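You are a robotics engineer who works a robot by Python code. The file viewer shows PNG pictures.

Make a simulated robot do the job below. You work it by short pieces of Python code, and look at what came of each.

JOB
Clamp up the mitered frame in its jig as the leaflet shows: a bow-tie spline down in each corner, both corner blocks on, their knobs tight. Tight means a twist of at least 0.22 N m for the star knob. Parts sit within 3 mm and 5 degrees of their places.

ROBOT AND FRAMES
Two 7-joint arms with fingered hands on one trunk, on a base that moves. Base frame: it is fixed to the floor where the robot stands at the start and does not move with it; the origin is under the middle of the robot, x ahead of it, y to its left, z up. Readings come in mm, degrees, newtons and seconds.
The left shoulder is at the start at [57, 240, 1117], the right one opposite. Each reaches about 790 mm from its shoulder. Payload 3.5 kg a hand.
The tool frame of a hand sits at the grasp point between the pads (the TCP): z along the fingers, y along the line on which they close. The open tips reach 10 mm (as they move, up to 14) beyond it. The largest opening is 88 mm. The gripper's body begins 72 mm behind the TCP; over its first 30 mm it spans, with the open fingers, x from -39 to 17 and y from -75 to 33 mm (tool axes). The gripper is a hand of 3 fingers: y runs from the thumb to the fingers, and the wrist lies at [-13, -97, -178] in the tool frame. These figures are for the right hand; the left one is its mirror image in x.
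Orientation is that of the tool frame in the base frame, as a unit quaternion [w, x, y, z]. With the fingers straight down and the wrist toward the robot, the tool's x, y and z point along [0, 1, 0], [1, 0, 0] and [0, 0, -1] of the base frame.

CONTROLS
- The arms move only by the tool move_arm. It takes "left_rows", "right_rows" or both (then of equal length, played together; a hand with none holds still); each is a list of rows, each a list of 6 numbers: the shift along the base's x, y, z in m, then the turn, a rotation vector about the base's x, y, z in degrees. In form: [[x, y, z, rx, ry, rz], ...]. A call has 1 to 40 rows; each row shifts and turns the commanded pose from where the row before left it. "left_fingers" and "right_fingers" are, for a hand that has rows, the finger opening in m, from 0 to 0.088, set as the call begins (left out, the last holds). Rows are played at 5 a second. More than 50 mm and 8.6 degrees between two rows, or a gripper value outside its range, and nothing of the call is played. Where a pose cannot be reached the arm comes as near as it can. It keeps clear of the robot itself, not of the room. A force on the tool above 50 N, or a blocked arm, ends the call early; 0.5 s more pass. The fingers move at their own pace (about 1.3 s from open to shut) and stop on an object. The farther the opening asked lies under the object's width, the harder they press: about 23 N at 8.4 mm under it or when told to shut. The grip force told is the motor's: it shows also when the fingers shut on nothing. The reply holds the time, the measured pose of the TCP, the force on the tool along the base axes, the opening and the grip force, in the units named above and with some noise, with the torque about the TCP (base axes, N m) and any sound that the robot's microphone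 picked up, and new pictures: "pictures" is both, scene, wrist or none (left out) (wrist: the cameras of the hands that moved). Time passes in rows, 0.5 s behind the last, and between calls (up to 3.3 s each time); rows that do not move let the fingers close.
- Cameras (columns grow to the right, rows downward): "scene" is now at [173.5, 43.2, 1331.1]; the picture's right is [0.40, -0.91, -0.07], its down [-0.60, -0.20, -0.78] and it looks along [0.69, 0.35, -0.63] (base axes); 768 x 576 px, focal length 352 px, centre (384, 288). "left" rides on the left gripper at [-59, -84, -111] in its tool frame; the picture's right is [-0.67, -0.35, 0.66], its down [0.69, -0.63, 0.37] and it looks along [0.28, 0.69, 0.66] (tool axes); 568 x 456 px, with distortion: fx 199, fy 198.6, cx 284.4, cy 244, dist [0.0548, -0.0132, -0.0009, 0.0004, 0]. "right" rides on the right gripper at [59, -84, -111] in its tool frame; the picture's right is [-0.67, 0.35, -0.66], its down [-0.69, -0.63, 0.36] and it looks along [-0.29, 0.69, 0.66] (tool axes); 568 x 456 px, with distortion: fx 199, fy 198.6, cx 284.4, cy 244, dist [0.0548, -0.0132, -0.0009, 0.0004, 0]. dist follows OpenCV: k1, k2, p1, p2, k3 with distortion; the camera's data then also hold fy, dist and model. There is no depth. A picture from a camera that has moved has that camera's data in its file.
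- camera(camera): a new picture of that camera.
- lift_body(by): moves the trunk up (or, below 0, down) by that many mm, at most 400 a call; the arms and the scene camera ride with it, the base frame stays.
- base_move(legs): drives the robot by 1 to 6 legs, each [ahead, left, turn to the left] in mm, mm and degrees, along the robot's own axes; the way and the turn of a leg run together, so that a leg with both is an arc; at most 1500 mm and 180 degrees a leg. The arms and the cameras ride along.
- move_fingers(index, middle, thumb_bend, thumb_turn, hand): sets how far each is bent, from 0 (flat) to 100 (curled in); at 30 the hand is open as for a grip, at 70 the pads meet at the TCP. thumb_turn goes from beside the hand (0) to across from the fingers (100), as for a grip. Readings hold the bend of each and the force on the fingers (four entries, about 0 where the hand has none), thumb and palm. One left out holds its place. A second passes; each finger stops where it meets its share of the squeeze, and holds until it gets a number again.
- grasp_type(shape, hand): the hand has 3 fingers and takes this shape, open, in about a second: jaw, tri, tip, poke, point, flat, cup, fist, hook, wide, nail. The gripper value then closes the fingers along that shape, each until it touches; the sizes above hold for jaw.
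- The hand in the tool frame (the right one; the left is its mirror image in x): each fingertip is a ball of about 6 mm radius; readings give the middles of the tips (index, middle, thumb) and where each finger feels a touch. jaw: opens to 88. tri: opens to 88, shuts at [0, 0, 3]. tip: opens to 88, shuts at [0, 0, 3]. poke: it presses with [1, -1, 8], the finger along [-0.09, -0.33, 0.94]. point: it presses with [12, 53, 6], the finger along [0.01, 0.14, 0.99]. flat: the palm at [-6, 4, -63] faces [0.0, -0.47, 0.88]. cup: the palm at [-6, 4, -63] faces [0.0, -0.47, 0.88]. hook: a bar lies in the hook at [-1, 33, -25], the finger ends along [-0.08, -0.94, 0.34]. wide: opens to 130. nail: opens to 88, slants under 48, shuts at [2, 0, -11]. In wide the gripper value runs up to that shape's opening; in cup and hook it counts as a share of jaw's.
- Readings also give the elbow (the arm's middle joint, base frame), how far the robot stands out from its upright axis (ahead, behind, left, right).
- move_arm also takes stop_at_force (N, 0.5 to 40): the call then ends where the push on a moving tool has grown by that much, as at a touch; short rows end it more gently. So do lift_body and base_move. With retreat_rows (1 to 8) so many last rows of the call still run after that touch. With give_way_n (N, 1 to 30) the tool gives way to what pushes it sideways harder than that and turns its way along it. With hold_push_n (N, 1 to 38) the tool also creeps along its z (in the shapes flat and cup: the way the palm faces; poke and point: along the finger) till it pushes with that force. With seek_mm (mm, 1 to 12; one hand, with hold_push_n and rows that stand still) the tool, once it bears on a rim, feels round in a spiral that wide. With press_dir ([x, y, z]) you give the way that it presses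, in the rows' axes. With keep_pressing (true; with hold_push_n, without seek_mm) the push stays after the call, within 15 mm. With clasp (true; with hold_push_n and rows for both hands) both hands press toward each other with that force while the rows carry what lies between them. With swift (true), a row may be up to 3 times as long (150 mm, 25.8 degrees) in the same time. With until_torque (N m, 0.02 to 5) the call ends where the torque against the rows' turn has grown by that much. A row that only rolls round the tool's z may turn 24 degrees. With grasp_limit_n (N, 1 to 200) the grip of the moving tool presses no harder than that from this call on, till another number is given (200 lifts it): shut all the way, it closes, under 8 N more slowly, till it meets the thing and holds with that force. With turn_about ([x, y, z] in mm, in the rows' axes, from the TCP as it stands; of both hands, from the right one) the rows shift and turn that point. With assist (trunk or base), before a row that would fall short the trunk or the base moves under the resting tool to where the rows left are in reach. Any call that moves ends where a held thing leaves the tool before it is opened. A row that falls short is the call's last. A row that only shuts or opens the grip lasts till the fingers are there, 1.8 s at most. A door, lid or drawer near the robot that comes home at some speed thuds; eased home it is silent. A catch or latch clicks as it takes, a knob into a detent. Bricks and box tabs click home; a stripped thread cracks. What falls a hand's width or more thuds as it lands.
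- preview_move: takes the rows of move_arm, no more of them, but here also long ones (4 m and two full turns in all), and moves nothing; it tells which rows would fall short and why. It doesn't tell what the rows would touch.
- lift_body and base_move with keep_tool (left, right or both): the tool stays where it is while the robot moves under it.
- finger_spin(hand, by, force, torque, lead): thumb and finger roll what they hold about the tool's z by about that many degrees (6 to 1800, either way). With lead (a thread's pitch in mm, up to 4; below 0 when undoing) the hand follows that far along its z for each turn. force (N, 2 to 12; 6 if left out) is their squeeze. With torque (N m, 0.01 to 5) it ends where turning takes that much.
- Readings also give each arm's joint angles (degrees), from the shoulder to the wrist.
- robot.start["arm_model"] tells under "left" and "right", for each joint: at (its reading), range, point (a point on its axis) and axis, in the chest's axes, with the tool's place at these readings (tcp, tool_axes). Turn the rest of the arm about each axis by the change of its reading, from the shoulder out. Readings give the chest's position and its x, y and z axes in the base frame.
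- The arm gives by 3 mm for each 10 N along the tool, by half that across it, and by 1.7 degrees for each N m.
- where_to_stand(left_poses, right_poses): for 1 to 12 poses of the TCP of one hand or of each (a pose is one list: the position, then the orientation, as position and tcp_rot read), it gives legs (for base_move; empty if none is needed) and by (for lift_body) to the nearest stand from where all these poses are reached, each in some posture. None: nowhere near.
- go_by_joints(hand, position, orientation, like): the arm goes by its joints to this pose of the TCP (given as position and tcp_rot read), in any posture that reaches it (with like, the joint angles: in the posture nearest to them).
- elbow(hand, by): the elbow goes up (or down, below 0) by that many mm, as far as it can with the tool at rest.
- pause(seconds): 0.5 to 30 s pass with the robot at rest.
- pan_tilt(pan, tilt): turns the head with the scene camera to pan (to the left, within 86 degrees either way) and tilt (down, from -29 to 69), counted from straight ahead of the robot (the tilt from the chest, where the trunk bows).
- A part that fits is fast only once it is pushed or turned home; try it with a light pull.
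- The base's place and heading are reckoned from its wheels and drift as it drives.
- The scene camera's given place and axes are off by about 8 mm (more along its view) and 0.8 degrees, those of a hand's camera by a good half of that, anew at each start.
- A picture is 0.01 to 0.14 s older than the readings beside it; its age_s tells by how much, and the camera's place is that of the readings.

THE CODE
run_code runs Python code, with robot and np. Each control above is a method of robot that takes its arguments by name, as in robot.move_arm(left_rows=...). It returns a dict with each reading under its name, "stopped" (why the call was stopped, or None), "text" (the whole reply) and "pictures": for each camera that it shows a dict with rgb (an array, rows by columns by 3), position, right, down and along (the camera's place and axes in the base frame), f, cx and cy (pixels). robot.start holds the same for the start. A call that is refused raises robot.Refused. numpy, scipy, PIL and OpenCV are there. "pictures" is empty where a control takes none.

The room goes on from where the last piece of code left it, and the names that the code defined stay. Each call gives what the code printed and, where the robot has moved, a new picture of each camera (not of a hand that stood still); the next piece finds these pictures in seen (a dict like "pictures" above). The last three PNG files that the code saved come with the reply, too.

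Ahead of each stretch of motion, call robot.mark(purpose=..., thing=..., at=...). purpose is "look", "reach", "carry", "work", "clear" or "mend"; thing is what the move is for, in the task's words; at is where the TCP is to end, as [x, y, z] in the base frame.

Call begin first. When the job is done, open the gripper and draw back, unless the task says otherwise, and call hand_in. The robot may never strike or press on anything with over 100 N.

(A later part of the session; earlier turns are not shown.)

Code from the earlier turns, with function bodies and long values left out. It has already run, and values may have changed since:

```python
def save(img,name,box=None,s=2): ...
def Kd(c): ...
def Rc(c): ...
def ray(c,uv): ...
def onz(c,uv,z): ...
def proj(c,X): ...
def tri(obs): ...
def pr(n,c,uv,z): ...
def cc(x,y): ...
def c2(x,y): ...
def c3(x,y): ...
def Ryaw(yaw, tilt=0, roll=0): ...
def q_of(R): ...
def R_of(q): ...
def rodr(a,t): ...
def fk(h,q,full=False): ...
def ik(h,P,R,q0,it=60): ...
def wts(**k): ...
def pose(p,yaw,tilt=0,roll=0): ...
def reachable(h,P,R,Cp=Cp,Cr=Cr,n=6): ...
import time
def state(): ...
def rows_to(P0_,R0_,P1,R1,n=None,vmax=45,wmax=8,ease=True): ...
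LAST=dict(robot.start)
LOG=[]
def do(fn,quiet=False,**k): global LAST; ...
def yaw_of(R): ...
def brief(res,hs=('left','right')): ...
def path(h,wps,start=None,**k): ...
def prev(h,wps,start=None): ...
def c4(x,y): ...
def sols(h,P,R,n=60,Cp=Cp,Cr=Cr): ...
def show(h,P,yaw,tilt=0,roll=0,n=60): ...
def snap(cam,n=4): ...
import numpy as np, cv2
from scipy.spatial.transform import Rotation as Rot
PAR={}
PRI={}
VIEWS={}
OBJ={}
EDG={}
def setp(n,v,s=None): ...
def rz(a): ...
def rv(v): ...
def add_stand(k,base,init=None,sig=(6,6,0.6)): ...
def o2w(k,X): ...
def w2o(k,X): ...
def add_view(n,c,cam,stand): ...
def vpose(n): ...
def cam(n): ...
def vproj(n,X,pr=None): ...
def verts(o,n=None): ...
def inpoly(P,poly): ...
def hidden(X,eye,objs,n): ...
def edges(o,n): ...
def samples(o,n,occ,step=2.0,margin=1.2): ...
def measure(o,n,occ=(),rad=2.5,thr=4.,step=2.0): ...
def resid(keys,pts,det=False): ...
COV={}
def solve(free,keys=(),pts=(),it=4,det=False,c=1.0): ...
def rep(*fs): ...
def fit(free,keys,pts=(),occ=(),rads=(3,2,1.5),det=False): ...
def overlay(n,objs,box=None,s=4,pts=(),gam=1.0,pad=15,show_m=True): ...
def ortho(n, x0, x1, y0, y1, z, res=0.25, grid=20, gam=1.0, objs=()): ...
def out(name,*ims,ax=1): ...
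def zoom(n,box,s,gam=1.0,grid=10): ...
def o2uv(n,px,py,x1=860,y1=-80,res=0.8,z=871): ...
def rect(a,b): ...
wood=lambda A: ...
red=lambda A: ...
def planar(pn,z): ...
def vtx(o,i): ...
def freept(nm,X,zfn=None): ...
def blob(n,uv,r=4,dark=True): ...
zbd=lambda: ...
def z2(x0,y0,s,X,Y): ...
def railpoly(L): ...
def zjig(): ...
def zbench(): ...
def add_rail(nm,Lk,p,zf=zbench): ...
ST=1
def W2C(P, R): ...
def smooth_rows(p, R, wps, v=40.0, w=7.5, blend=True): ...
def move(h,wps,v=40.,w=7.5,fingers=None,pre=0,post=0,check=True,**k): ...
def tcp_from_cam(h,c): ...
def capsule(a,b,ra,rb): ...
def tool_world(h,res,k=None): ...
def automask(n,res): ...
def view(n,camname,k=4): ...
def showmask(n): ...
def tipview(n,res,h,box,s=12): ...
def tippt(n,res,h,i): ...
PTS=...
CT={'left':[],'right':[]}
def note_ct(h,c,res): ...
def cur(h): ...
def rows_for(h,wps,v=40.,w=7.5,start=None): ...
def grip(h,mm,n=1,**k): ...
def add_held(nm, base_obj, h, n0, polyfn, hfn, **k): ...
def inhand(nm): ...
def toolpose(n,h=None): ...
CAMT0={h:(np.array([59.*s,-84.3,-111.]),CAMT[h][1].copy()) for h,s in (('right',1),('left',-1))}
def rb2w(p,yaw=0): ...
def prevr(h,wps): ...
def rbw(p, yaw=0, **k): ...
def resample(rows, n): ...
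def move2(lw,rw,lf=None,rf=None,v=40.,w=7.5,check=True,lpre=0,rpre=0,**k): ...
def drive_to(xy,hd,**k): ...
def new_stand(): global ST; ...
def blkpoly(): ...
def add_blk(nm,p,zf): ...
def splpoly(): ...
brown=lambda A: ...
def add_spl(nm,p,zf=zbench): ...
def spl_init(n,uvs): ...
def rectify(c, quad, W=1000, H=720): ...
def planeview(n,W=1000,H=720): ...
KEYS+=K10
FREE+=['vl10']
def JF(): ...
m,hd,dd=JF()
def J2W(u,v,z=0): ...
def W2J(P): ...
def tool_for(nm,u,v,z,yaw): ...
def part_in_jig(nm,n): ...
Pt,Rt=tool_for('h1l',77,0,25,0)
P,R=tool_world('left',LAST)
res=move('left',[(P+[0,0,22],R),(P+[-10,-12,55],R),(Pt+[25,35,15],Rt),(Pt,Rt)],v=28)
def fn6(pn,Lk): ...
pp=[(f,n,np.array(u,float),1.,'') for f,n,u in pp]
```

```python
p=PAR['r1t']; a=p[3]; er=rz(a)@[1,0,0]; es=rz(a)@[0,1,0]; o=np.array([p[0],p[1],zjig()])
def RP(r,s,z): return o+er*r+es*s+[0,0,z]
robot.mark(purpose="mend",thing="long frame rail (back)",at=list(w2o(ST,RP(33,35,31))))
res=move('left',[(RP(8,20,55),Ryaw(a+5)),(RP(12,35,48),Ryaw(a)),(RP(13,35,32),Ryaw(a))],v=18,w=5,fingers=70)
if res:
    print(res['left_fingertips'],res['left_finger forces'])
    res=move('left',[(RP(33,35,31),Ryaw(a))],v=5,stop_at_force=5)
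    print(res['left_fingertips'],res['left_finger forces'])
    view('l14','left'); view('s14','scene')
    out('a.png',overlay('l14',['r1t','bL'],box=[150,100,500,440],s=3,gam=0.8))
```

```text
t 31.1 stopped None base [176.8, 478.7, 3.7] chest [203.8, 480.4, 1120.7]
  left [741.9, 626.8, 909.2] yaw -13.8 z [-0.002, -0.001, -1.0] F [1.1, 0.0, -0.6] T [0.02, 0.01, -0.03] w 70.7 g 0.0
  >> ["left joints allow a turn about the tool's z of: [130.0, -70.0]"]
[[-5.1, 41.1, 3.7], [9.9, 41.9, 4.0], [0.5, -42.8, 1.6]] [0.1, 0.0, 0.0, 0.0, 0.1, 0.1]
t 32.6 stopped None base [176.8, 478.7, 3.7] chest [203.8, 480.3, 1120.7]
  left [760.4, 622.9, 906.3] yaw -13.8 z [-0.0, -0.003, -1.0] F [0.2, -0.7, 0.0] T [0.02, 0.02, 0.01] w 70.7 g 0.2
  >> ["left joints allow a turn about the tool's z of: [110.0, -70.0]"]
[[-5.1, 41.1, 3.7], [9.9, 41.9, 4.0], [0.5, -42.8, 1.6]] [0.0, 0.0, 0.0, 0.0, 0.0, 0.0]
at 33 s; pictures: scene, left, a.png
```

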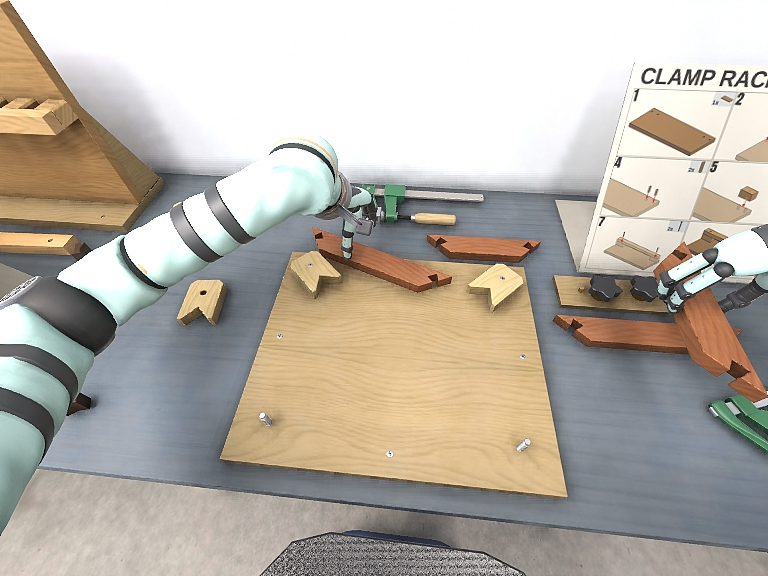

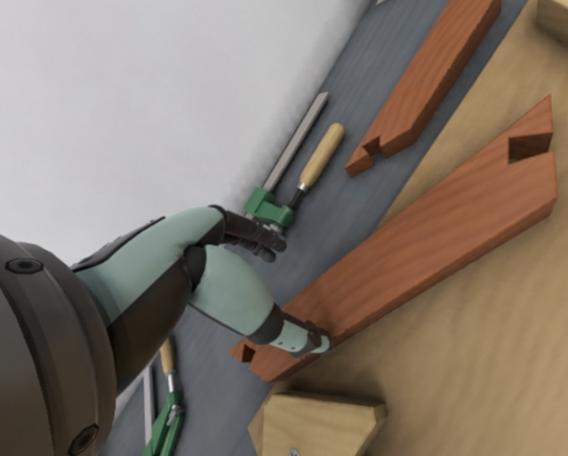

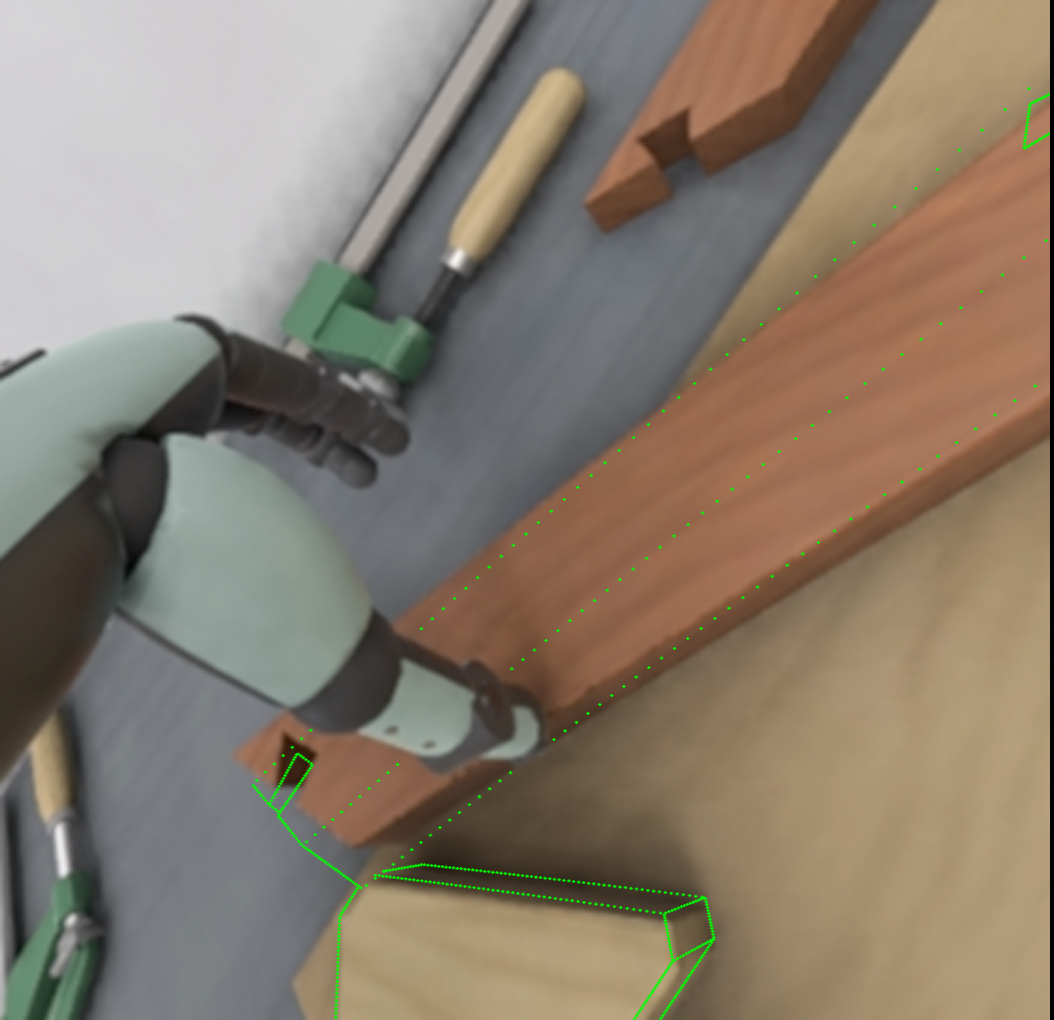

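```python
print(np.array([a for a,b in CT['left']])); print(np.array([a for a,b in CT['right']]))
for n in ('l9','l10','l11','l12','l13','l14'):
    res=VIEWS[n]['res']; R=R_of(res['left_tcp_rot']); v=VIEWS[n]
    print(n,np.round(R.T@(v['p']-res['left_position']),1),np.round(Rot.from_matrix(R.T@v['R']@CAMT0['left'][1].T).as_rotvec(degrees=True),2).tolist(),v['c']['age_s'])
add_rail('r1','Ll',[730,590,-18],zjig)
pp=[(vtx('r1',11),'l14',np.array([549.5,94.]),1,''),(vtx('r1',6),'l14',np.array([557.,199]),1,''),(vtx('r1',0),'l14',np.array([228.,351]),1,'')]
solve(['r1'],(),pp,it=4,c=4,det=True)
K14=[('bL','l14'),('r2','l14'),('jig','l14'),('r1','l14')]
PRI['vl14']=(np.zeros(6),np.array([1,1,1,.3,.3,.3]))
fit(['vl14','r1'],K14,occ=['r1','bL','jig'],rads=(6,4,3,2,1.5),det=True); rep('vl14','r1')
KS=[('jig','s14'),('bL','s14'),('bR','s14'),('r2','s14'),('r1','s14')]
fit(['vs14'],KS,occ=['r1','bL','bR','jig'],rads=(2,1.5),det=True); rep('vs14')
out('a.png',overlay('l14',['r1','bL','r2','jig'],box=[150,0,568,456],s=2.6,gam=0.8))
```

```text
[[ -57.3  -83.5 -111.6]
 [ -57.2  -86.8 -112.2]
 [ -58.8  -84.6 -111.9]
 [ -58.7  -84.1 -111.6]
 [ -60.1  -83.8 -113.4]
 [ -57.7  -84.6 -109.7]
 [ -57.3  -83.2 -112.4]]
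[[  58.   -84.1 -111.3]
 [  58.6  -85.2 -111.1]
 [  58.   -85.4 -112.1]
 [  58.   -85.4 -112.1]
 [  58.3  -85.6 -110.4]
 [  58.3  -85.6 -110.4]
 [  58.3  -85.6 -110.4]
 [  58.3  -85.6 -110.4]
 [  58.3  -85.6 -110.4]
 [  58.3  -85.6 -110.4]
 [  58.3  -85.6 -110.4]
 [  58.3  -85.6 -110.4]
 [  58.3  -85.6 -110.4]
 [  58.3  -85.6 -110.4]]
l9 [ -58.7  -84.1 -111.6] [-0.05, 0.15, -0.13] 0.018
l10 [ -60.1  -83.8 -113.4] [0.02, 0.09, -0.14] 0.042
l11 [ -60.1  -83.8 -113.4] [0.02, 0.05, -0.15] 0.04
l12 [ -57.7  -84.6 -109.7] [0.05, 0.13, -0.16] 0.05
l13 [ -57.7  -84.6 -109.7] [0.05, 0.13, -0.16] 0.05
l14 [ -58.   -83.4 -111.8] [-0.02, -0.06, -0.21] 0.033
   pt  l14 [0.7 0.3]
   pt  l14 [-0.4 -0.8]
   pt  l14 [-2.2  0.4]
   bL l14 167 rms 0.57 med 0.27
   r2 l14 253 rms 0.19 med 0.12
   jig l14 36 rms 0.46 med 0.47
   r1 l14 317 rms 0.36 med 0.16
vl14 [-0.41, -0.24, 0.27, 0.37, -0.04, 0.01] +- [0.21, 0.19, 0.08, 0.06, 0.08, 0.02]
r1 [729.6, 588.25, -17.23] +- [0.05, 0.13, 0.04]
   jig s14 276 rms 0.27 med 0.15
   bL s14 99 rms 0.46 med 0.19
   bR s14 102 rms 0.33 med 0.13
   r2 s14 176 rms 0.24 med 0.12
   r1 s14 174 rms 0.36 med 0.23
vs14 [-0.02, -0.28, 0.06, 0.01, 0.03, -0.01] +- [0.29, 0.27, 0.12, 0.03, 0.03, 0.02]
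at 33 s; pictures: a.png
```

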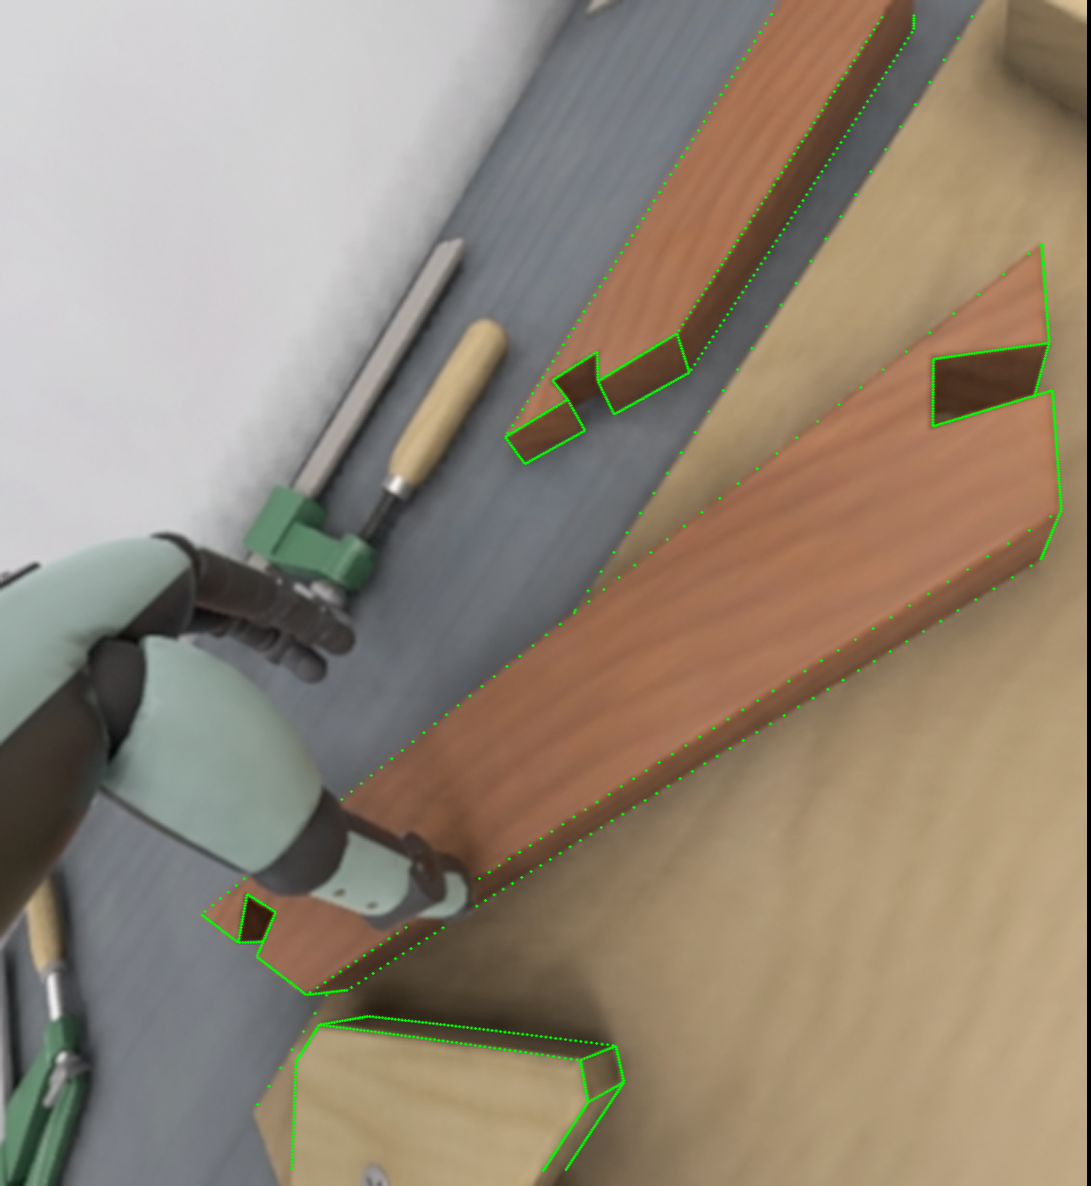

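```python
RES={'l0':robot.start,'r0':robot.start,'r4':LOG[0][2],'r5':LOG[1][2],'l5':LOG[1][2]}
for n,v in VIEWS.items():
    if 'res' not in v and n in RES: v['res']=RES[n]
# keep the first resting place of the long rail as its own object
add_rail('r1o','Ll',[793.5,672.3,3.92])
def ren(old,new,views):
    for i,(o,n) in enumerate(KEYS):
        if o==old and n in views: KEYS[i]=(new,n); EDG[(new,n)]=EDG[(o,n)]
ren('r1','r1o',['s2','s0','s4','s9','l9','l10']); FREE.append('r1o')
add=K14+KS+[('bL','l13'),('bR','l13'),('r2','l13'),('jig','l13')]
KEYS+=add; FREE+=['vl14','vs14','vl13']
hv=[n for n in VIEWS if VIEWS[n]['cam']!='scene' and 'v'+n in FREE]
for n in hv: PRI['v'+n]=(np.zeros(6),np.array([1.2,1.2,1.2,.25,.25,.25]))
for k in add: measure(*k,occ=['jig','bL','bR','r1t' if k[1]=='l13' else 'r1'],rad=2)
t=time.time(); solve(FREE,KEYS,PTS,it=2); 
for k in add: measure(*k,occ=['jig','bL','bR','r1t' if k[1]=='l13' else 'r1'],rad=1.5)
solve(FREE,KEYS,PTS,it=1); print(time.time()-t); resid(add,(),True)
rep('mleft','mright','mscene','zb','bL','bR','blk','blkH','W','T','Ll','Ls','sock','jigD')
for n in hv:
    v=VIEWS[n]; h=v['cam']; res=v['res']; R=R_of(res[h+'_tcp_rot'])
    d=v['R'].T@(np.array(res[h+'_position'])+R@CAMT0[h][0]-v['p']); dr=Rot.from_matrix(v['R'].T@R@CAMT0[h][1]).as_rotvec(degrees=True)
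    print(n,'fit',np.round(PAR['v'+n],2).tolist(),'tcp-cam',np.round(np.r_[d,dr],2).tolist(),'sd',np.round(COV['v'+n],2).tolist())
```

```text
20.228334188461304
   bL l14 173 rms 0.55 med 0.25
   r2 l14 253 rms 0.17 med 0.11
   jig l14 36 rms 0.21 med 0.11
   r1 l14 318 rms 0.35 med 0.16
   jig s14 277 rms 0.26 med 0.15
   bL s14 98 rms 0.44 med 0.19
   bR s14 102 rms 0.33 med 0.13
   r2 s14 176 rms 0.23 med 0.12
   r1 s14 175 rms 0.31 med 0.14
   bL l13 122 rms 0.52 med 0.19
   bR l13 175 rms 0.33 med 0.18
   r2 l13 285 rms 0.22 med 0.13
   jig l13 44 rms 0.25 med 0.14
mleft [0.7, -0.53, 2.64, -0.08, 0.16, 0.09] +- [0.66, 0.71, 0.91, 0.11, 0.1, 0.1]
mright [-0.29, 2.37, 4.4, -0.22, 0.3, -0.13] +- [0.73, 0.63, 0.9, 0.11, 0.13, 0.11]
mscene [-9.09, -6.92, -2.63, -0.44, -0.27, -1.21] +- [0.53, 0.58, 0.75, 0.04, 0.06, 0.05]
zb [858.35] +- [0.72]
bL [678.37, 661.54, 49.08] +- [1.1, 0.7, 0.1]
bR [696.0, 401.08, -40.97] +- [0.86, 0.7, 0.12]
blk [20.35, 51.85, 53.4, 7.93] +- [0.07, 0.07, 0.09, 0.11]
blkH [19.57] +- [0.11]
W [39.84] +- [0.04]
T [17.28] +- [0.08]
Ll [260.08] +- [0.19]
Ls [199.69] +- [0.18]
sock [28.2, 4.95, 7.81, 13.34] +- [0.06, 0.06, 0.08, 0.05]
jigD [329.94, 389.94, 17.61] +- [0.12, 0.13, 0.12]
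l0 fit [-0.77, -0.71, 0.63, 0.01, 0.06, 0.04] tcp-cam [1.16, -2.37, 1.97, -0.04, 0.02, 0.07] sd [0.89, 0.81, 0.64, 0.12, 0.13, 0.1]
r0 fit [0.09, 0.5, -1.15, -0.11, 0.09, -0.06] tcp-cam [1.85, -0.41, 1.39, -0.08, -0.1, 0.06] sd [1.01, 0.77, 0.76, 0.12, 0.13, 0.11]
r4 fit [-0.16, -0.01, 0.56, -0.01, -0.14, -0.09] tcp-cam [-0.92, -0.45, -0.21, -0.03, -0.18, -0.08] sd [0.82, 0.84, 0.68, 0.14, 0.14, 0.12]
r5 fit [0.28, -0.81, 0.85, 0.08, 0.04, 0.03] tcp-cam [-0.09, -0.8, 0.57, 0.1, 0.07, 0.02] sd [0.81, 0.66, 0.66, 0.12, 0.15, 0.12]
l5 fit [-0.83, 0.32, -0.32, -0.15, 0.03, -0.03] tcp-cam [1.77, -0.44, -0.6, 0.04, -0.02, -0.07] sd [0.72, 0.8, 0.69, 0.12, 0.12, 0.1]
r6 fit [-0.38, 0.13, 1.18, 0.0, -0.04, -0.01] tcp-cam [-0.96, -0.94, 1.17, -0.03, 0.05, 0.03] sd [0.74, 0.63, 0.64, 0.12, 0.17, 0.12]
r8 fit [0.09, 0.21, -0.58, -0.08, 0.08, 0.06] tcp-cam [1.63, 1.23, 0.51, 0.18, -0.01, -0.11] sd [1.04, 1.02, 0.94, 0.14, 0.15, 0.17]
l8 fit [0.4, -0.37, 0.19, -0.05, 0.04, 0.03] tcp-cam [2.34, -2.41, 0.64, -0.06, -0.01, 0.16] sd [0.78, 0.71, 0.55, 0.12, 0.15, 0.1]
l9 fit [0.41, 0.61, -0.13, 0.02, -0.01, -0.07] tcp-cam [0.69, 0.17, 0.13, 0.1, 0.17, -0.0] sd [0.55, 0.59, 0.5, 0.11, 0.11, 0.1]
r9 fit [0.04, 0.36, -0.6, 0.05, 0.07, 0.04] tcp-cam [0.44, -0.41, 0.07, 0.07, 0.15, -0.0] sd [0.76, 0.85, 0.75, 0.12, 0.13, 0.14]
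l10 fit [0.15, 1.37, 0.56, 0.04, -0.08, 0.03] tcp-cam [1.02, 1.99, 1.53, 0.13, 0.09, 0.02] sd [0.53, 0.56, 0.5, 0.12, 0.11, 0.1]
l13 fit [1.13, -0.93, -1.08, -0.02, -0.03, -0.0] tcp-cam [-0.09, -1.49, -1.04, 0.19, 0.11, 0.0] sd [0.55, 0.55, 0.51, 0.11, 0.11, 0.1]
l14 fit [-0.37, -0.38, 0.3, 0.12, 0.04, 0.02] tcp-cam [1.49, 0.16, -0.4, 0.11, 0.05, 0.18] sd [0.54, 0.56, 0.5, 0.11, 0.12, 0.1]
at 33 s; pictures: none, as the robot has not moved
```

```python
def blend_view(n):
    v=VIEWS[n]; h=v['cam']
    if h=='scene' or v.get('blended'): return
    res=v['res']; R=R_of(res[h+'_tcp_rot'])
    p2=np.array(res[h+'_position'])+R@CAMT0[h][0]; d=v['R'].T@(p2-v['p'])/2; dr=Rot.from_matrix(v['R'].T@R@CAMT0[h][1]).as_rotvec(degrees=True)*0.4
    v['p']=v['p']+v['R']@d; v['R']=v['R']@rv(dr); v['blended']=True
    if np.any(PAR['v'+n]): PAR['v'+n]=PAR['v'+n]-np.r_[d,dr]
    PRI['v'+n]=(np.zeros(6),np.array([.6,.6,.6,.1,.1,.1]))
CAMT0['left']=(np.array([-58.6,-84.3,-111.3]),CAMT0['left'][1]); CAMT0['right']=(np.array([58.6,-84.6,-111.2]),CAMT0['right'][1])
for n in VIEWS:
    if 'res' in VIEWS[n]: blend_view(n)
PRI['Ll']=(np.array([260.]),np.array([.15])); PRI['Ls']=(np.array([200.]),np.array([.15]))
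t=time.time(); solve(FREE,KEYS,PTS,it=2); print(time.time()-t)
rep('mleft','mright','mscene','st2','zb','jig','bL','bR','W','T','Ll','Ls','jigD','r1','vl14')
def view(n,camname,k=4):
    c=snap(camname,k); add_view(n,c,camname,ST); VIEWS[n]['res']=LAST; blend_view(n); automask(n,LAST); return c
TRUE={}
def cur(h):
    # best guess of the true tool pose, in this stand's reading frame
    if h in TRUE and TRUE[h][1] is LAST: return W2C(*toolpose(TRUE[h][0]))
    c=robot.camera(camera=h)['pictures'][h]; t,Rm=CAMT0[h]; R=Rc(c)@Rm.T; p=np.array(c['position'])-R@t
    return (p+np.array(LAST[h+'_position']))/2, Rot.from_matrix([R,R_of(LAST[h+'_tcp_rot'])]).mean().as_matrix()
def tw(h):
    p,R=cur(h); return o2w(ST,p), rz(PAR['st%s'%ST][2])@R
TRUE['left']=('l14',LAST)
x,y,a=PAR['r1']; G=np.array([x,y,zjig()+14.5])
robot.mark(purpose="mend",thing="long frame rail (back)",at=list(w2o(ST,G)))
P,R=tw('left')
res=move('left',[(P+[-10,-8,5],R),(G+[0,0,20],Ryaw(a)),(G,Ryaw(a))],v=16,fingers=57)
view('l15','left')
K=[('bL','l15'),('r2','l15'),('jig','l15'),('r1','l15'),('bR','l15')]
fit(['vl15'],K,occ=['r1','bL','bR','jig'],rads=(4,3,2,1.5),det=True); rep('vl15'); TRUE['left']=('l15',LAST); print(tw('left')[0]-G)
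out('a.png',overlay('l15',['r1','bL','r2','jig','bR'],box=[150,0,568,456],s=2.2,gam=0.8))
```

```text
14.471070289611816
mleft [0.12, -0.11, 2.78, -0.08, 0.14, 0.1] +- [0.47, 0.53, 0.68, 0.06, 0.05, 0.05]
mright [-0.58, 2.12, 4.4, -0.26, 0.33, -0.12] +- [0.51, 0.42, 0.67, 0.06, 0.07, 0.06]
mscene [-9.54, -7.11, -2.43, -0.44, -0.25, -1.18] +- [0.46, 0.52, 0.6, 0.03, 0.05, 0.04]
st2 [-0.68, -3.86, -0.43] +- [0.52, 0.51, 0.05]
zb [858.4] +- [0.6]
jig [587.38, 524.72, 3.84] +- [0.79, 0.5, 0.06]
bL [678.99, 661.65, 49.04] +- [0.91, 0.57, 0.09]
bR [696.43, 401.19, -41.01] +- [0.71, 0.56, 0.11]
W [39.84] +- [0.04]
T [17.28] +- [0.07]
Ll [260.03] +- [0.11]
Ls [199.88] +- [0.11]
jigD [329.93, 389.93, 17.62] +- [0.11, 0.12, 0.11]
r1 [729.98, 588.8, -17.11] +- [0.85, 0.6, 0.07]
vl14 [-0.68, -0.53, 0.51, 0.1, 0.02, -0.03] +- [0.31, 0.33, 0.28, 0.06, 0.07, 0.04]
t 34.0 stopped None base [176.8, 478.7, 3.7] chest [203.6, 480.3, 1120.7]
  left [730.7, 597.4, 889.4] yaw -16.6 z [0.003, 0.01, -1.0] F [0.9, -0.1, 0.0] T [-0.02, -0.01, 0.0] w 59.5 g 0.1
  >> ["left joints allow a turn about the tool's z of: [140.0, -60.0]"]
   bL l15 181 rms 0.64 med 0.33
   r2 l15 282 rms 0.26 med 0.12
   jig l15 29 rms 0.29 med 0.23
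   r1 l15 295 rms 0.37 med 0.19
   bR l15 163 rms 0.55 med 0.38
vl15 [-0.02, -0.52, -0.25, 0.01, 0.11, -0.08] +- [0.11, 0.09, 0.04, 0.02, 0.04, 0.01]
[ 0.2 -0.5 -0.2]
at 34 s; pictures: scene, left, a.png
```

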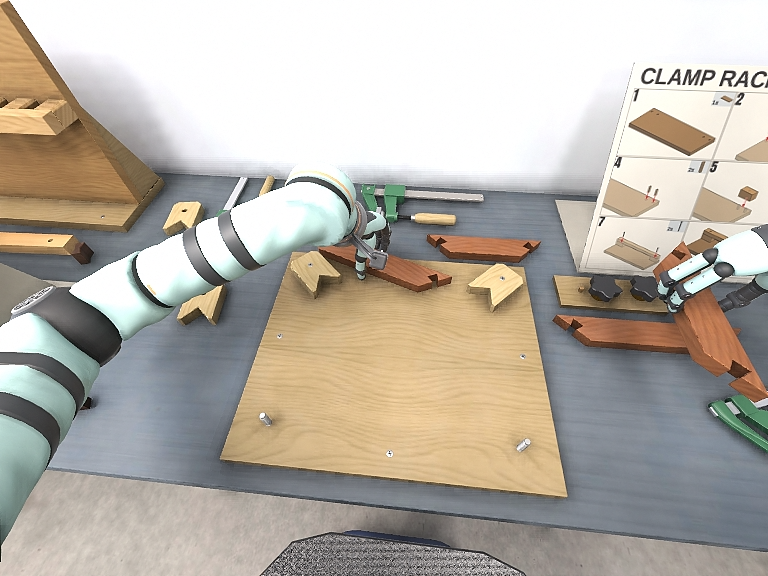

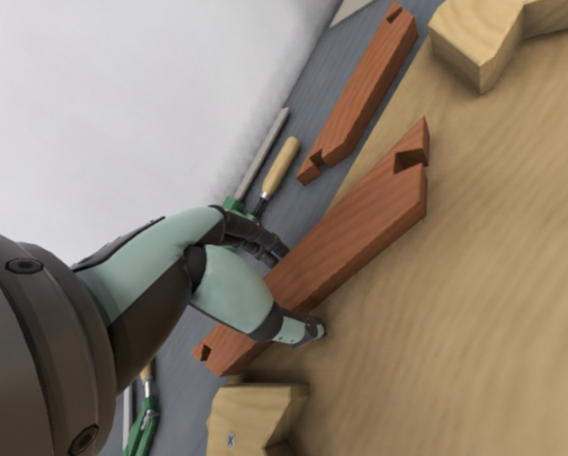

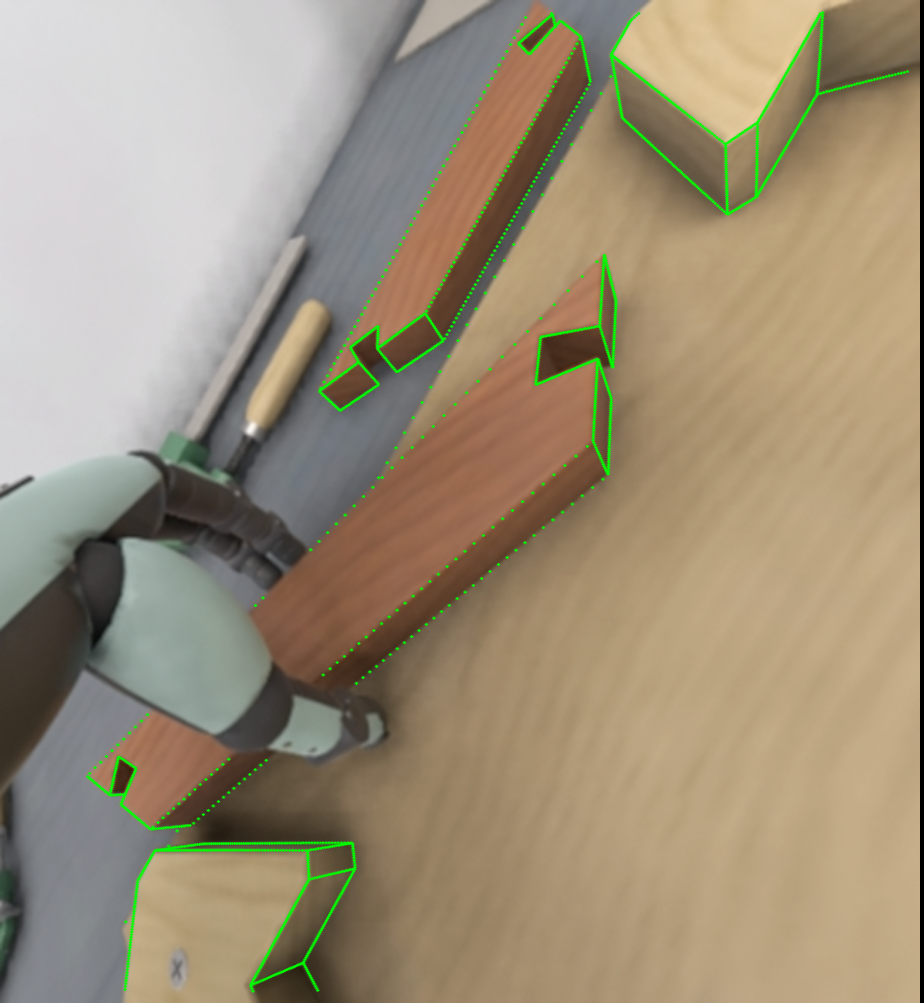

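```python
KEYS+=K; FREE+=['vl15']
res=grip('left',31,grasp_limit_n=12); print(res.get('left_touch'))
P,R=tw('left')
res=move('left',[(P+[0,0,30],R)],v=12,post=1); print(res['left_finger forces'],res.get('left_touch'),res['left_fingertips'])
view('l16','left')
setp('tmp',[PAR['r1'][0],PAR['r1'][1],PAR['r1'][2]]); OBJ['tmp']=dict(OBJ['r1']); OBJ['tmp']['fn']=lambda n:(railpoly(PAR['Ll'][0]),PAR['T'][0],*planar('tmp',zjig()+30))
add_held('h1l','tmp','left','l16',lambda:railpoly(PAR['Ll'][0]),lambda:PAR['T'][0],wbot=0.7)
K=[('bL','l16'),('r2','l16'),('jig','l16'),('h1l','l16'),('bR','l16')]
fit(['vl16','h1l'],K,occ=['h1l','bL','bR','jig'],rads=(5,4,3,2,1.5),det=True); rep('vl16','h1l'); TRUE['left']=('l16',LAST); print(np.round(part_in_jig('h1l','l16'),2))
out('a.png',overlay('l16',['h1l','bL','r2','jig','bR'],box=[150,0,568,456],s=2.2,gam=0.8))
```

```text
t 35.3 stopped None base [176.8, 478.7, 3.7] chest [203.7, 480.3, 1120.7]
  left [730.8, 597.6, 889.1] yaw -16.4 z [0.0, 0.01, -1.0] F [-0.5, 0.3, 0.3] T [0.01, -0.03, -0.01] w 34.4 g 11.7
  >> ["left joints allow a turn about the tool's z of: [140.0, -60.0]"]
  tips [[-5.6, 22.5, 3.3], [10.5, 21.6, 3.0], [-0.2, -24.3, 3.5]] [6.6, 4.2, 0.0, 0.0, 10.7, 0.1]
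[[-6.0, 19.2, 3.8], [9.8, 19.5, 2.6], [0.9, -21.4, 3.4]]
t 36.8 stopped None base [176.8, 478.7, 3.7] chest [203.8, 480.3, 1120.7]
  left [731.2, 595.1, 920.4] yaw -16.4 z [0.0, 0.01, -1.0] F [-0.9, -0.3, -1.6] T [-0.02, -0.02, -0.02] w 33.5 g 7.6
  >> ["left joints allow a turn about the tool's z of: [130.0, -70.0]"]
[4.3, 3.4, 0.0, 0.0, 7.8, 0.0] [[-4.3, 18.4, 4.0], [8.9, 18.6, 4.5], [-0.6, -22.0, 2.2]] [[-5.5, 22.1, 3.8], [9.1, 22.2, 4.5], [0.4, -25.7, 2.4]]
   bL l16 163 rms 0.64 med 0.34
   r2 l16 277 rms 0.23 med 0.13
   jig l16 28 rms 0.35 med 0.14
   h1l l16 288 rms 0.35 med 0.12
   bR l16 215 rms 0.46 med 0.25
vl16 [0.01, 0.16, -0.23, -0.0, -0.01, 0.08] +- [0.14, 0.15, 0.08, 0.03, 0.04, 0.02]
h1l [-0.69, -0.65, 0.51, -0.76, 0.84, 0.06] +- [0.09, 0.11, 0.1, 0.09, 0.18, 0.07]
[145.5  54.2  30.6 -20.9   0.8  -0.7]
at 37 s; pictures: scene, left, a.png
```

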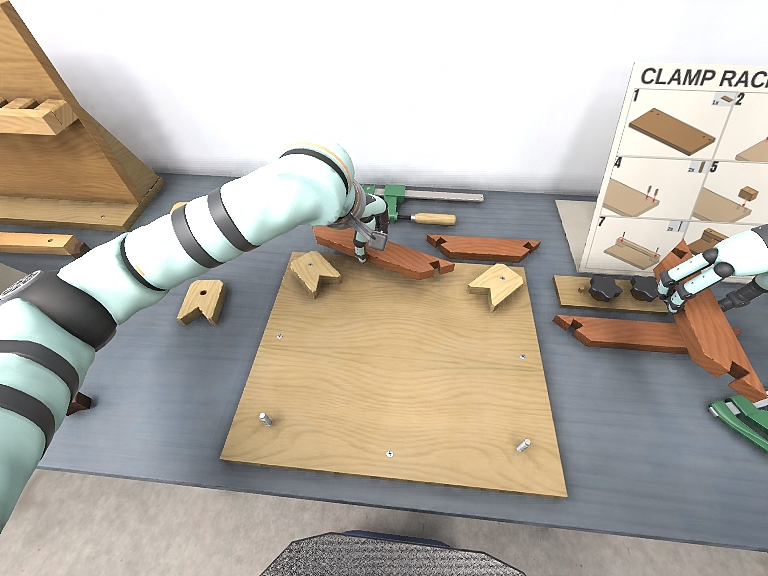

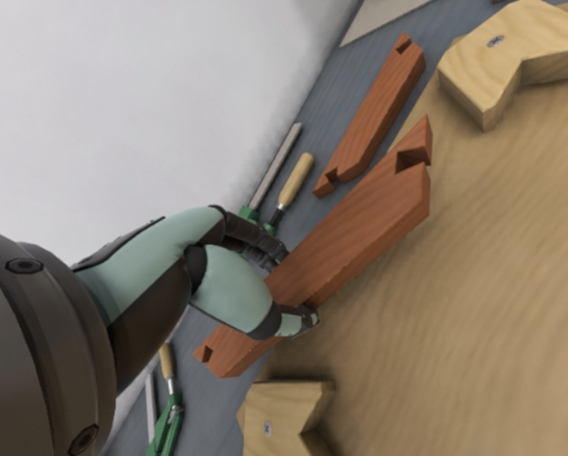

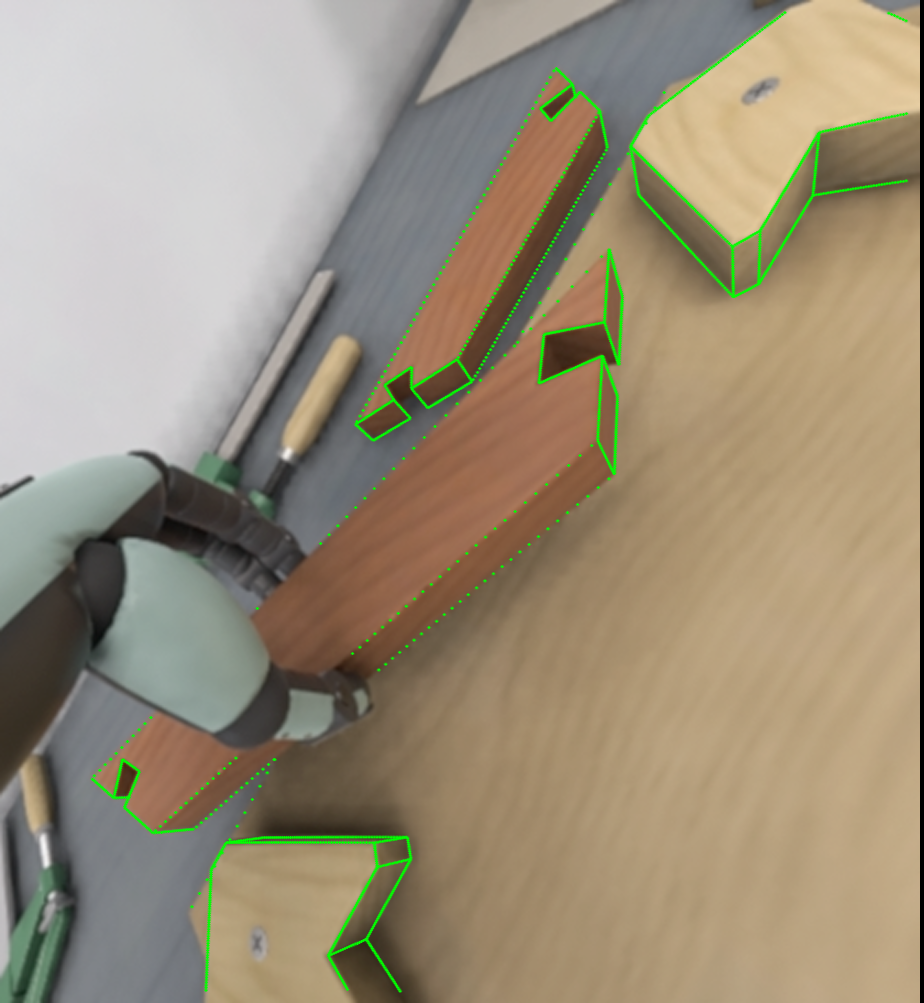

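```python
KEYS+=[k for k in K if k[0]!='h1l']; FREE+=['vl16']
robot.mark(purpose="carry",thing="long frame rail (back)",at=list(w2o(ST,tool_for('h1l',80,0,0,0)[0])))
Pt,Rt=tool_for('h1l',78,0,24,0); P,R=tw('left')
res=move('left',[((P+Pt)/2+[0,0,4],rz(11)@R),(Pt,Rt)],v=18,w=5,post=1); print(res['left_finger forces'])
def look(n,h,held,static,occ,free=(),rads=(5,3,2,1.5),det=True):
    view(n,h); K=[(o,n) for o in static+held]
    if held: fit(held,[(o,n) for o in held],occ=occ,rads=rads[:2])
    fit(['v'+n]+list(held)+list(free),K,occ=occ,rads=rads,det=det); rep('v'+n,*held); TRUE[h]=(n,LAST)
    for o in held: print(o,'in jig',np.round(part_in_jig(o,n),2).tolist())
    return [k for k in K if k[0] not in held]
K=look('l17','left',['h1l'],['bL','bR','jig','r2'],['h1l','bL','bR','jig'])
out('a.png',overlay('l17',['h1l','bL','r2','jig','bR'],box=[150,0,568,456],s=2.2,gam=0.8))
out('b.png',overlay('l17',['h1l','bR'],box=[380,40,540,200],s=5,gam=0.8),zoom('l17',[380,40,540,200],5,gam=0.8,grid=0))
```

```text
t 38.7 stopped None base [176.8, 478.7, 3.7] chest [203.7, 480.0, 1120.8]
  left [667.7, 537.8, 913.0] yaw 4.5 z [0.013, 0.018, -1.0] F [0.4, -0.6, -0.5] T [0.0, -0.01, 0.0] w 33.5 g 8.9
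  >> ["left joints allow a turn about the tool's z of: [170.0, -30.0]"]
[4.9, 3.8, 0.0, 0.0, 8.7, 0.0]
   bL l17 66 rms 0.32 med 0.18
   bR l17 185 rms 0.52 med 0.24
   jig l17 39 rms 0.20 med 0.12
   r2 l17 242 rms 0.29 med 0.15
   h1l l17 291 rms 0.38 med 0.19
vl17 [-0.07, -0.7, -0.53, -0.04, 0.01, 0.02] +- [0.2, 0.13, 0.05, 0.03, 0.05, 0.02]
h1l [-0.92, -0.4, 0.57, 0.8, 1.05, 0.88] +- [0.1, 0.12, 0.11, 0.09, 0.19, 0.07]
h1l in jig [77.33, 0.52, 24.14, 0.84, 0.12, 1.18]
at 39 s; pictures: scene, left, a.png, b.png
```

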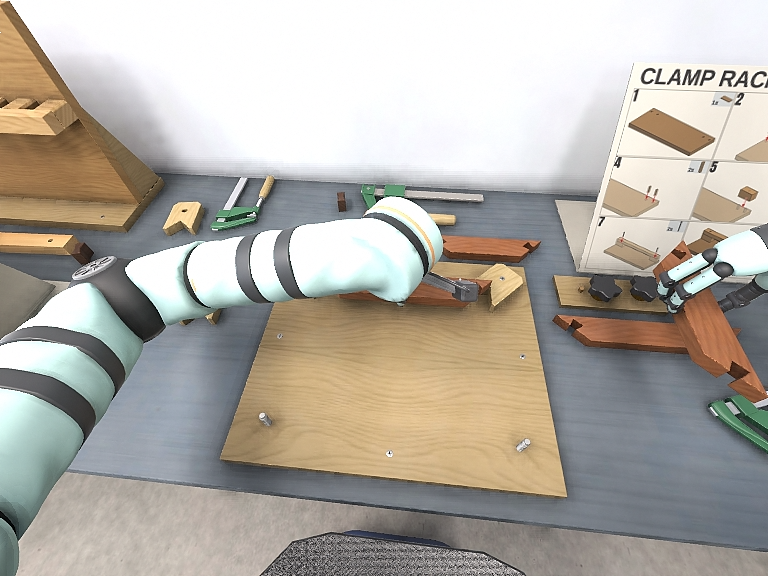

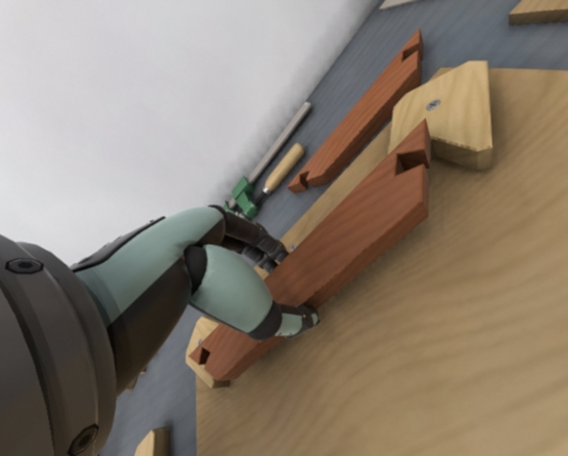

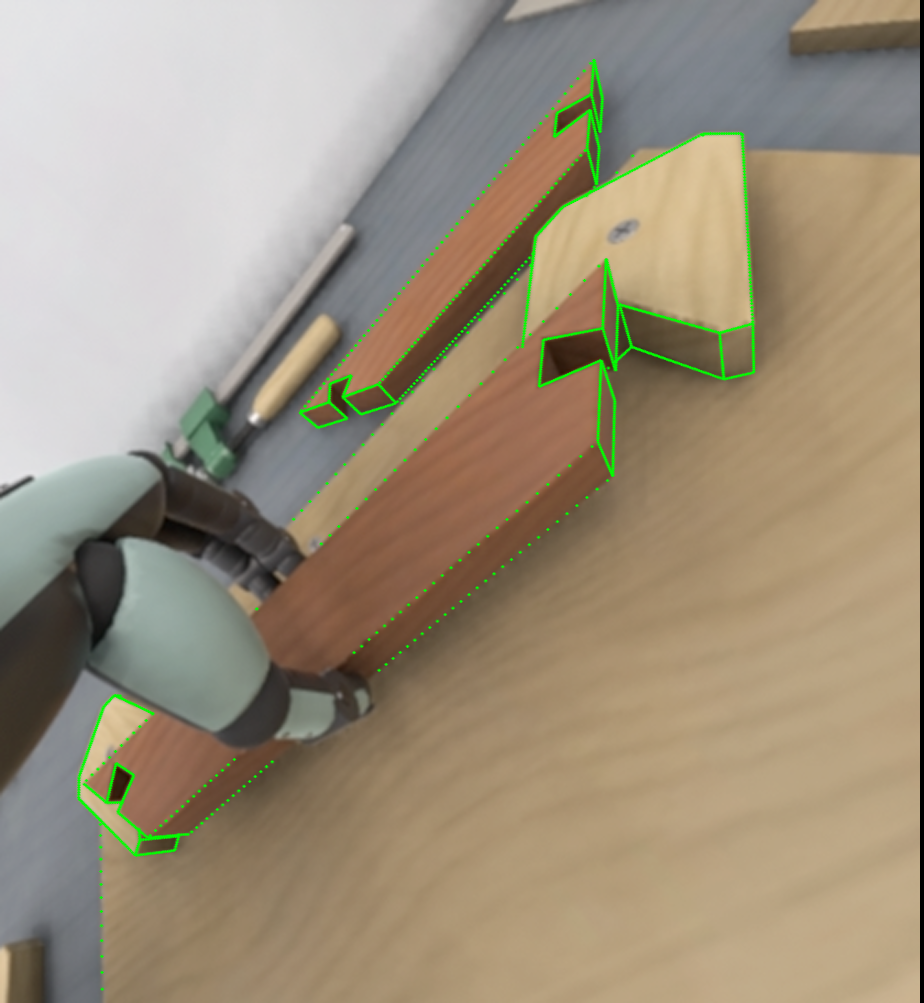

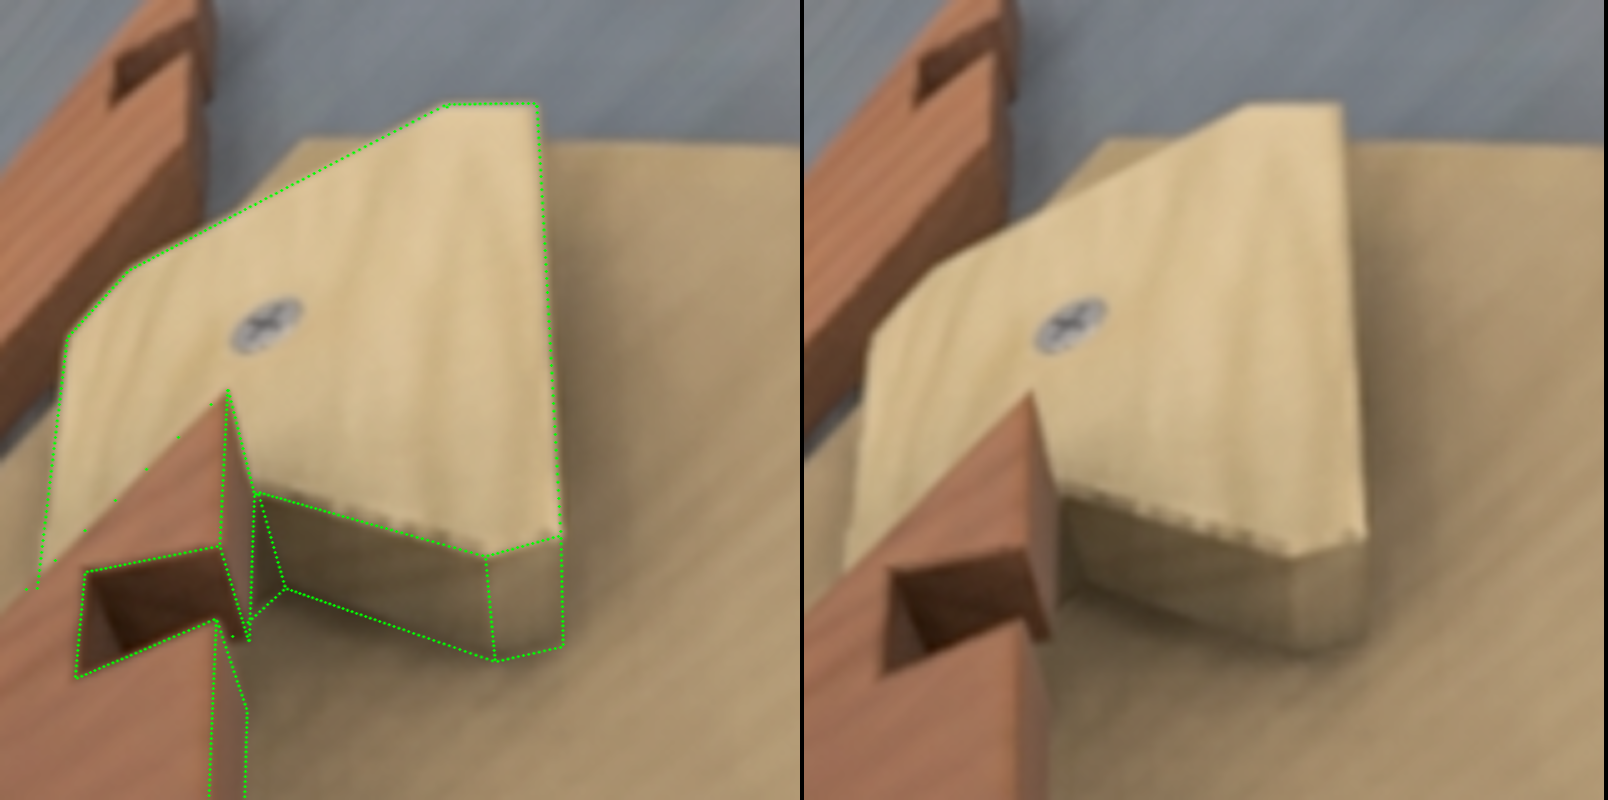

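```python
KEYS+=K; FREE+=['vl17']
fit(['bL','bR','blk','blkH','vl13','vl14','vl15','vl16','vl17','vl10'],[k for k in KEYS if k[1] in ('l13','l14','l15','l16','l17','l10') ]+[k for k in KEYS if k[0] in('bL','bR') and k[1][0]!='l'],rads=(1.5,),occ=['bL','bR','jig'])
fit(['h1l'],[('h1l','l17')],occ=['bL','bR'],rads=(1.5,))
aL=W2J(np.r_[PAR['bL'][:2],0])[:2]; aR=W2J(np.r_[PAR['bR'][:2],0])[:2]; print(aL.round(2).tolist(),aR.round(2).tolist()); rep('bL','bR','blk'); print(np.round(part_in_jig('h1l','l17'),2).tolist())
vm=(aL[1]+aR[1])/2
res=move('left',[tool_for('h1l',77,vm,23,0),tool_for('h1l',77,vm,22.5,0),tool_for('h1l',77,vm,4,0)],v=6,w=0.8,stop_at_force=4)
K=look('l18','left',['h1l'],['bL','bR','jig','r2'],['h1l','bL','bR','jig'])
out('a.png',overlay('l18',['h1l','bR'],box=[380,40,540,200],s=4,gam=0.8),overlay('l18',['h1l','bL'],box=[160,290,280,410],s=5.3,gam=0.8))
```

```text
[100.48, 130.51] [100.55, -130.35]
bL [678.9, 661.66, 49.15] +- [0.04, 0.08, 0.06]
bR [696.43, 401.39, -41.08] +- [0.05, 0.07, 0.05]
blk [20.31, 51.83, 53.84, 8.07] +- [0.05, 0.05, 0.07, 0.09]
[77.36, 0.82, 24.05, 0.8, 0.09, 1.14]
t 40.4 stopped None base [176.8, 478.7, 3.7] chest [203.6, 480.0, 1120.8]
  left [668.5, 537.4, 894.3] yaw 3.8 z [0.01, 0.002, -1.0] F [0.5, 0.6, -0.9] T [-0.03, -0.01, 0.01] w 34.6 g 9.9
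  >> ["left joints allow a turn about the tool's z of: [170.0, -30.0]"]
   bL l18 108 rms 0.41 med 0.21
   bR l18 210 rms 0.53 med 0.27
   jig l18 36 rms 0.24 med 0.20
   r2 l18 276 rms 0.32 med 0.21
   h1l l18 289 rms 0.40 med 0.21
vl18 [1.03, 0.79, -0.99, 0.01, -0.07, -0.05] +- [0.16, 0.12, 0.05, 0.03, 0.04, 0.02]
h1l [-0.89, -0.85, 0.89, -1.31, 0.36, -0.25] +- [0.11, 0.12, 0.12, 0.1, 0.21, 0.08]
h1l in jig [77.34, -0.17, 4.16, -0.89, -0.45, -1.78]
at 40 s; pictures: scene, left, a.png
```

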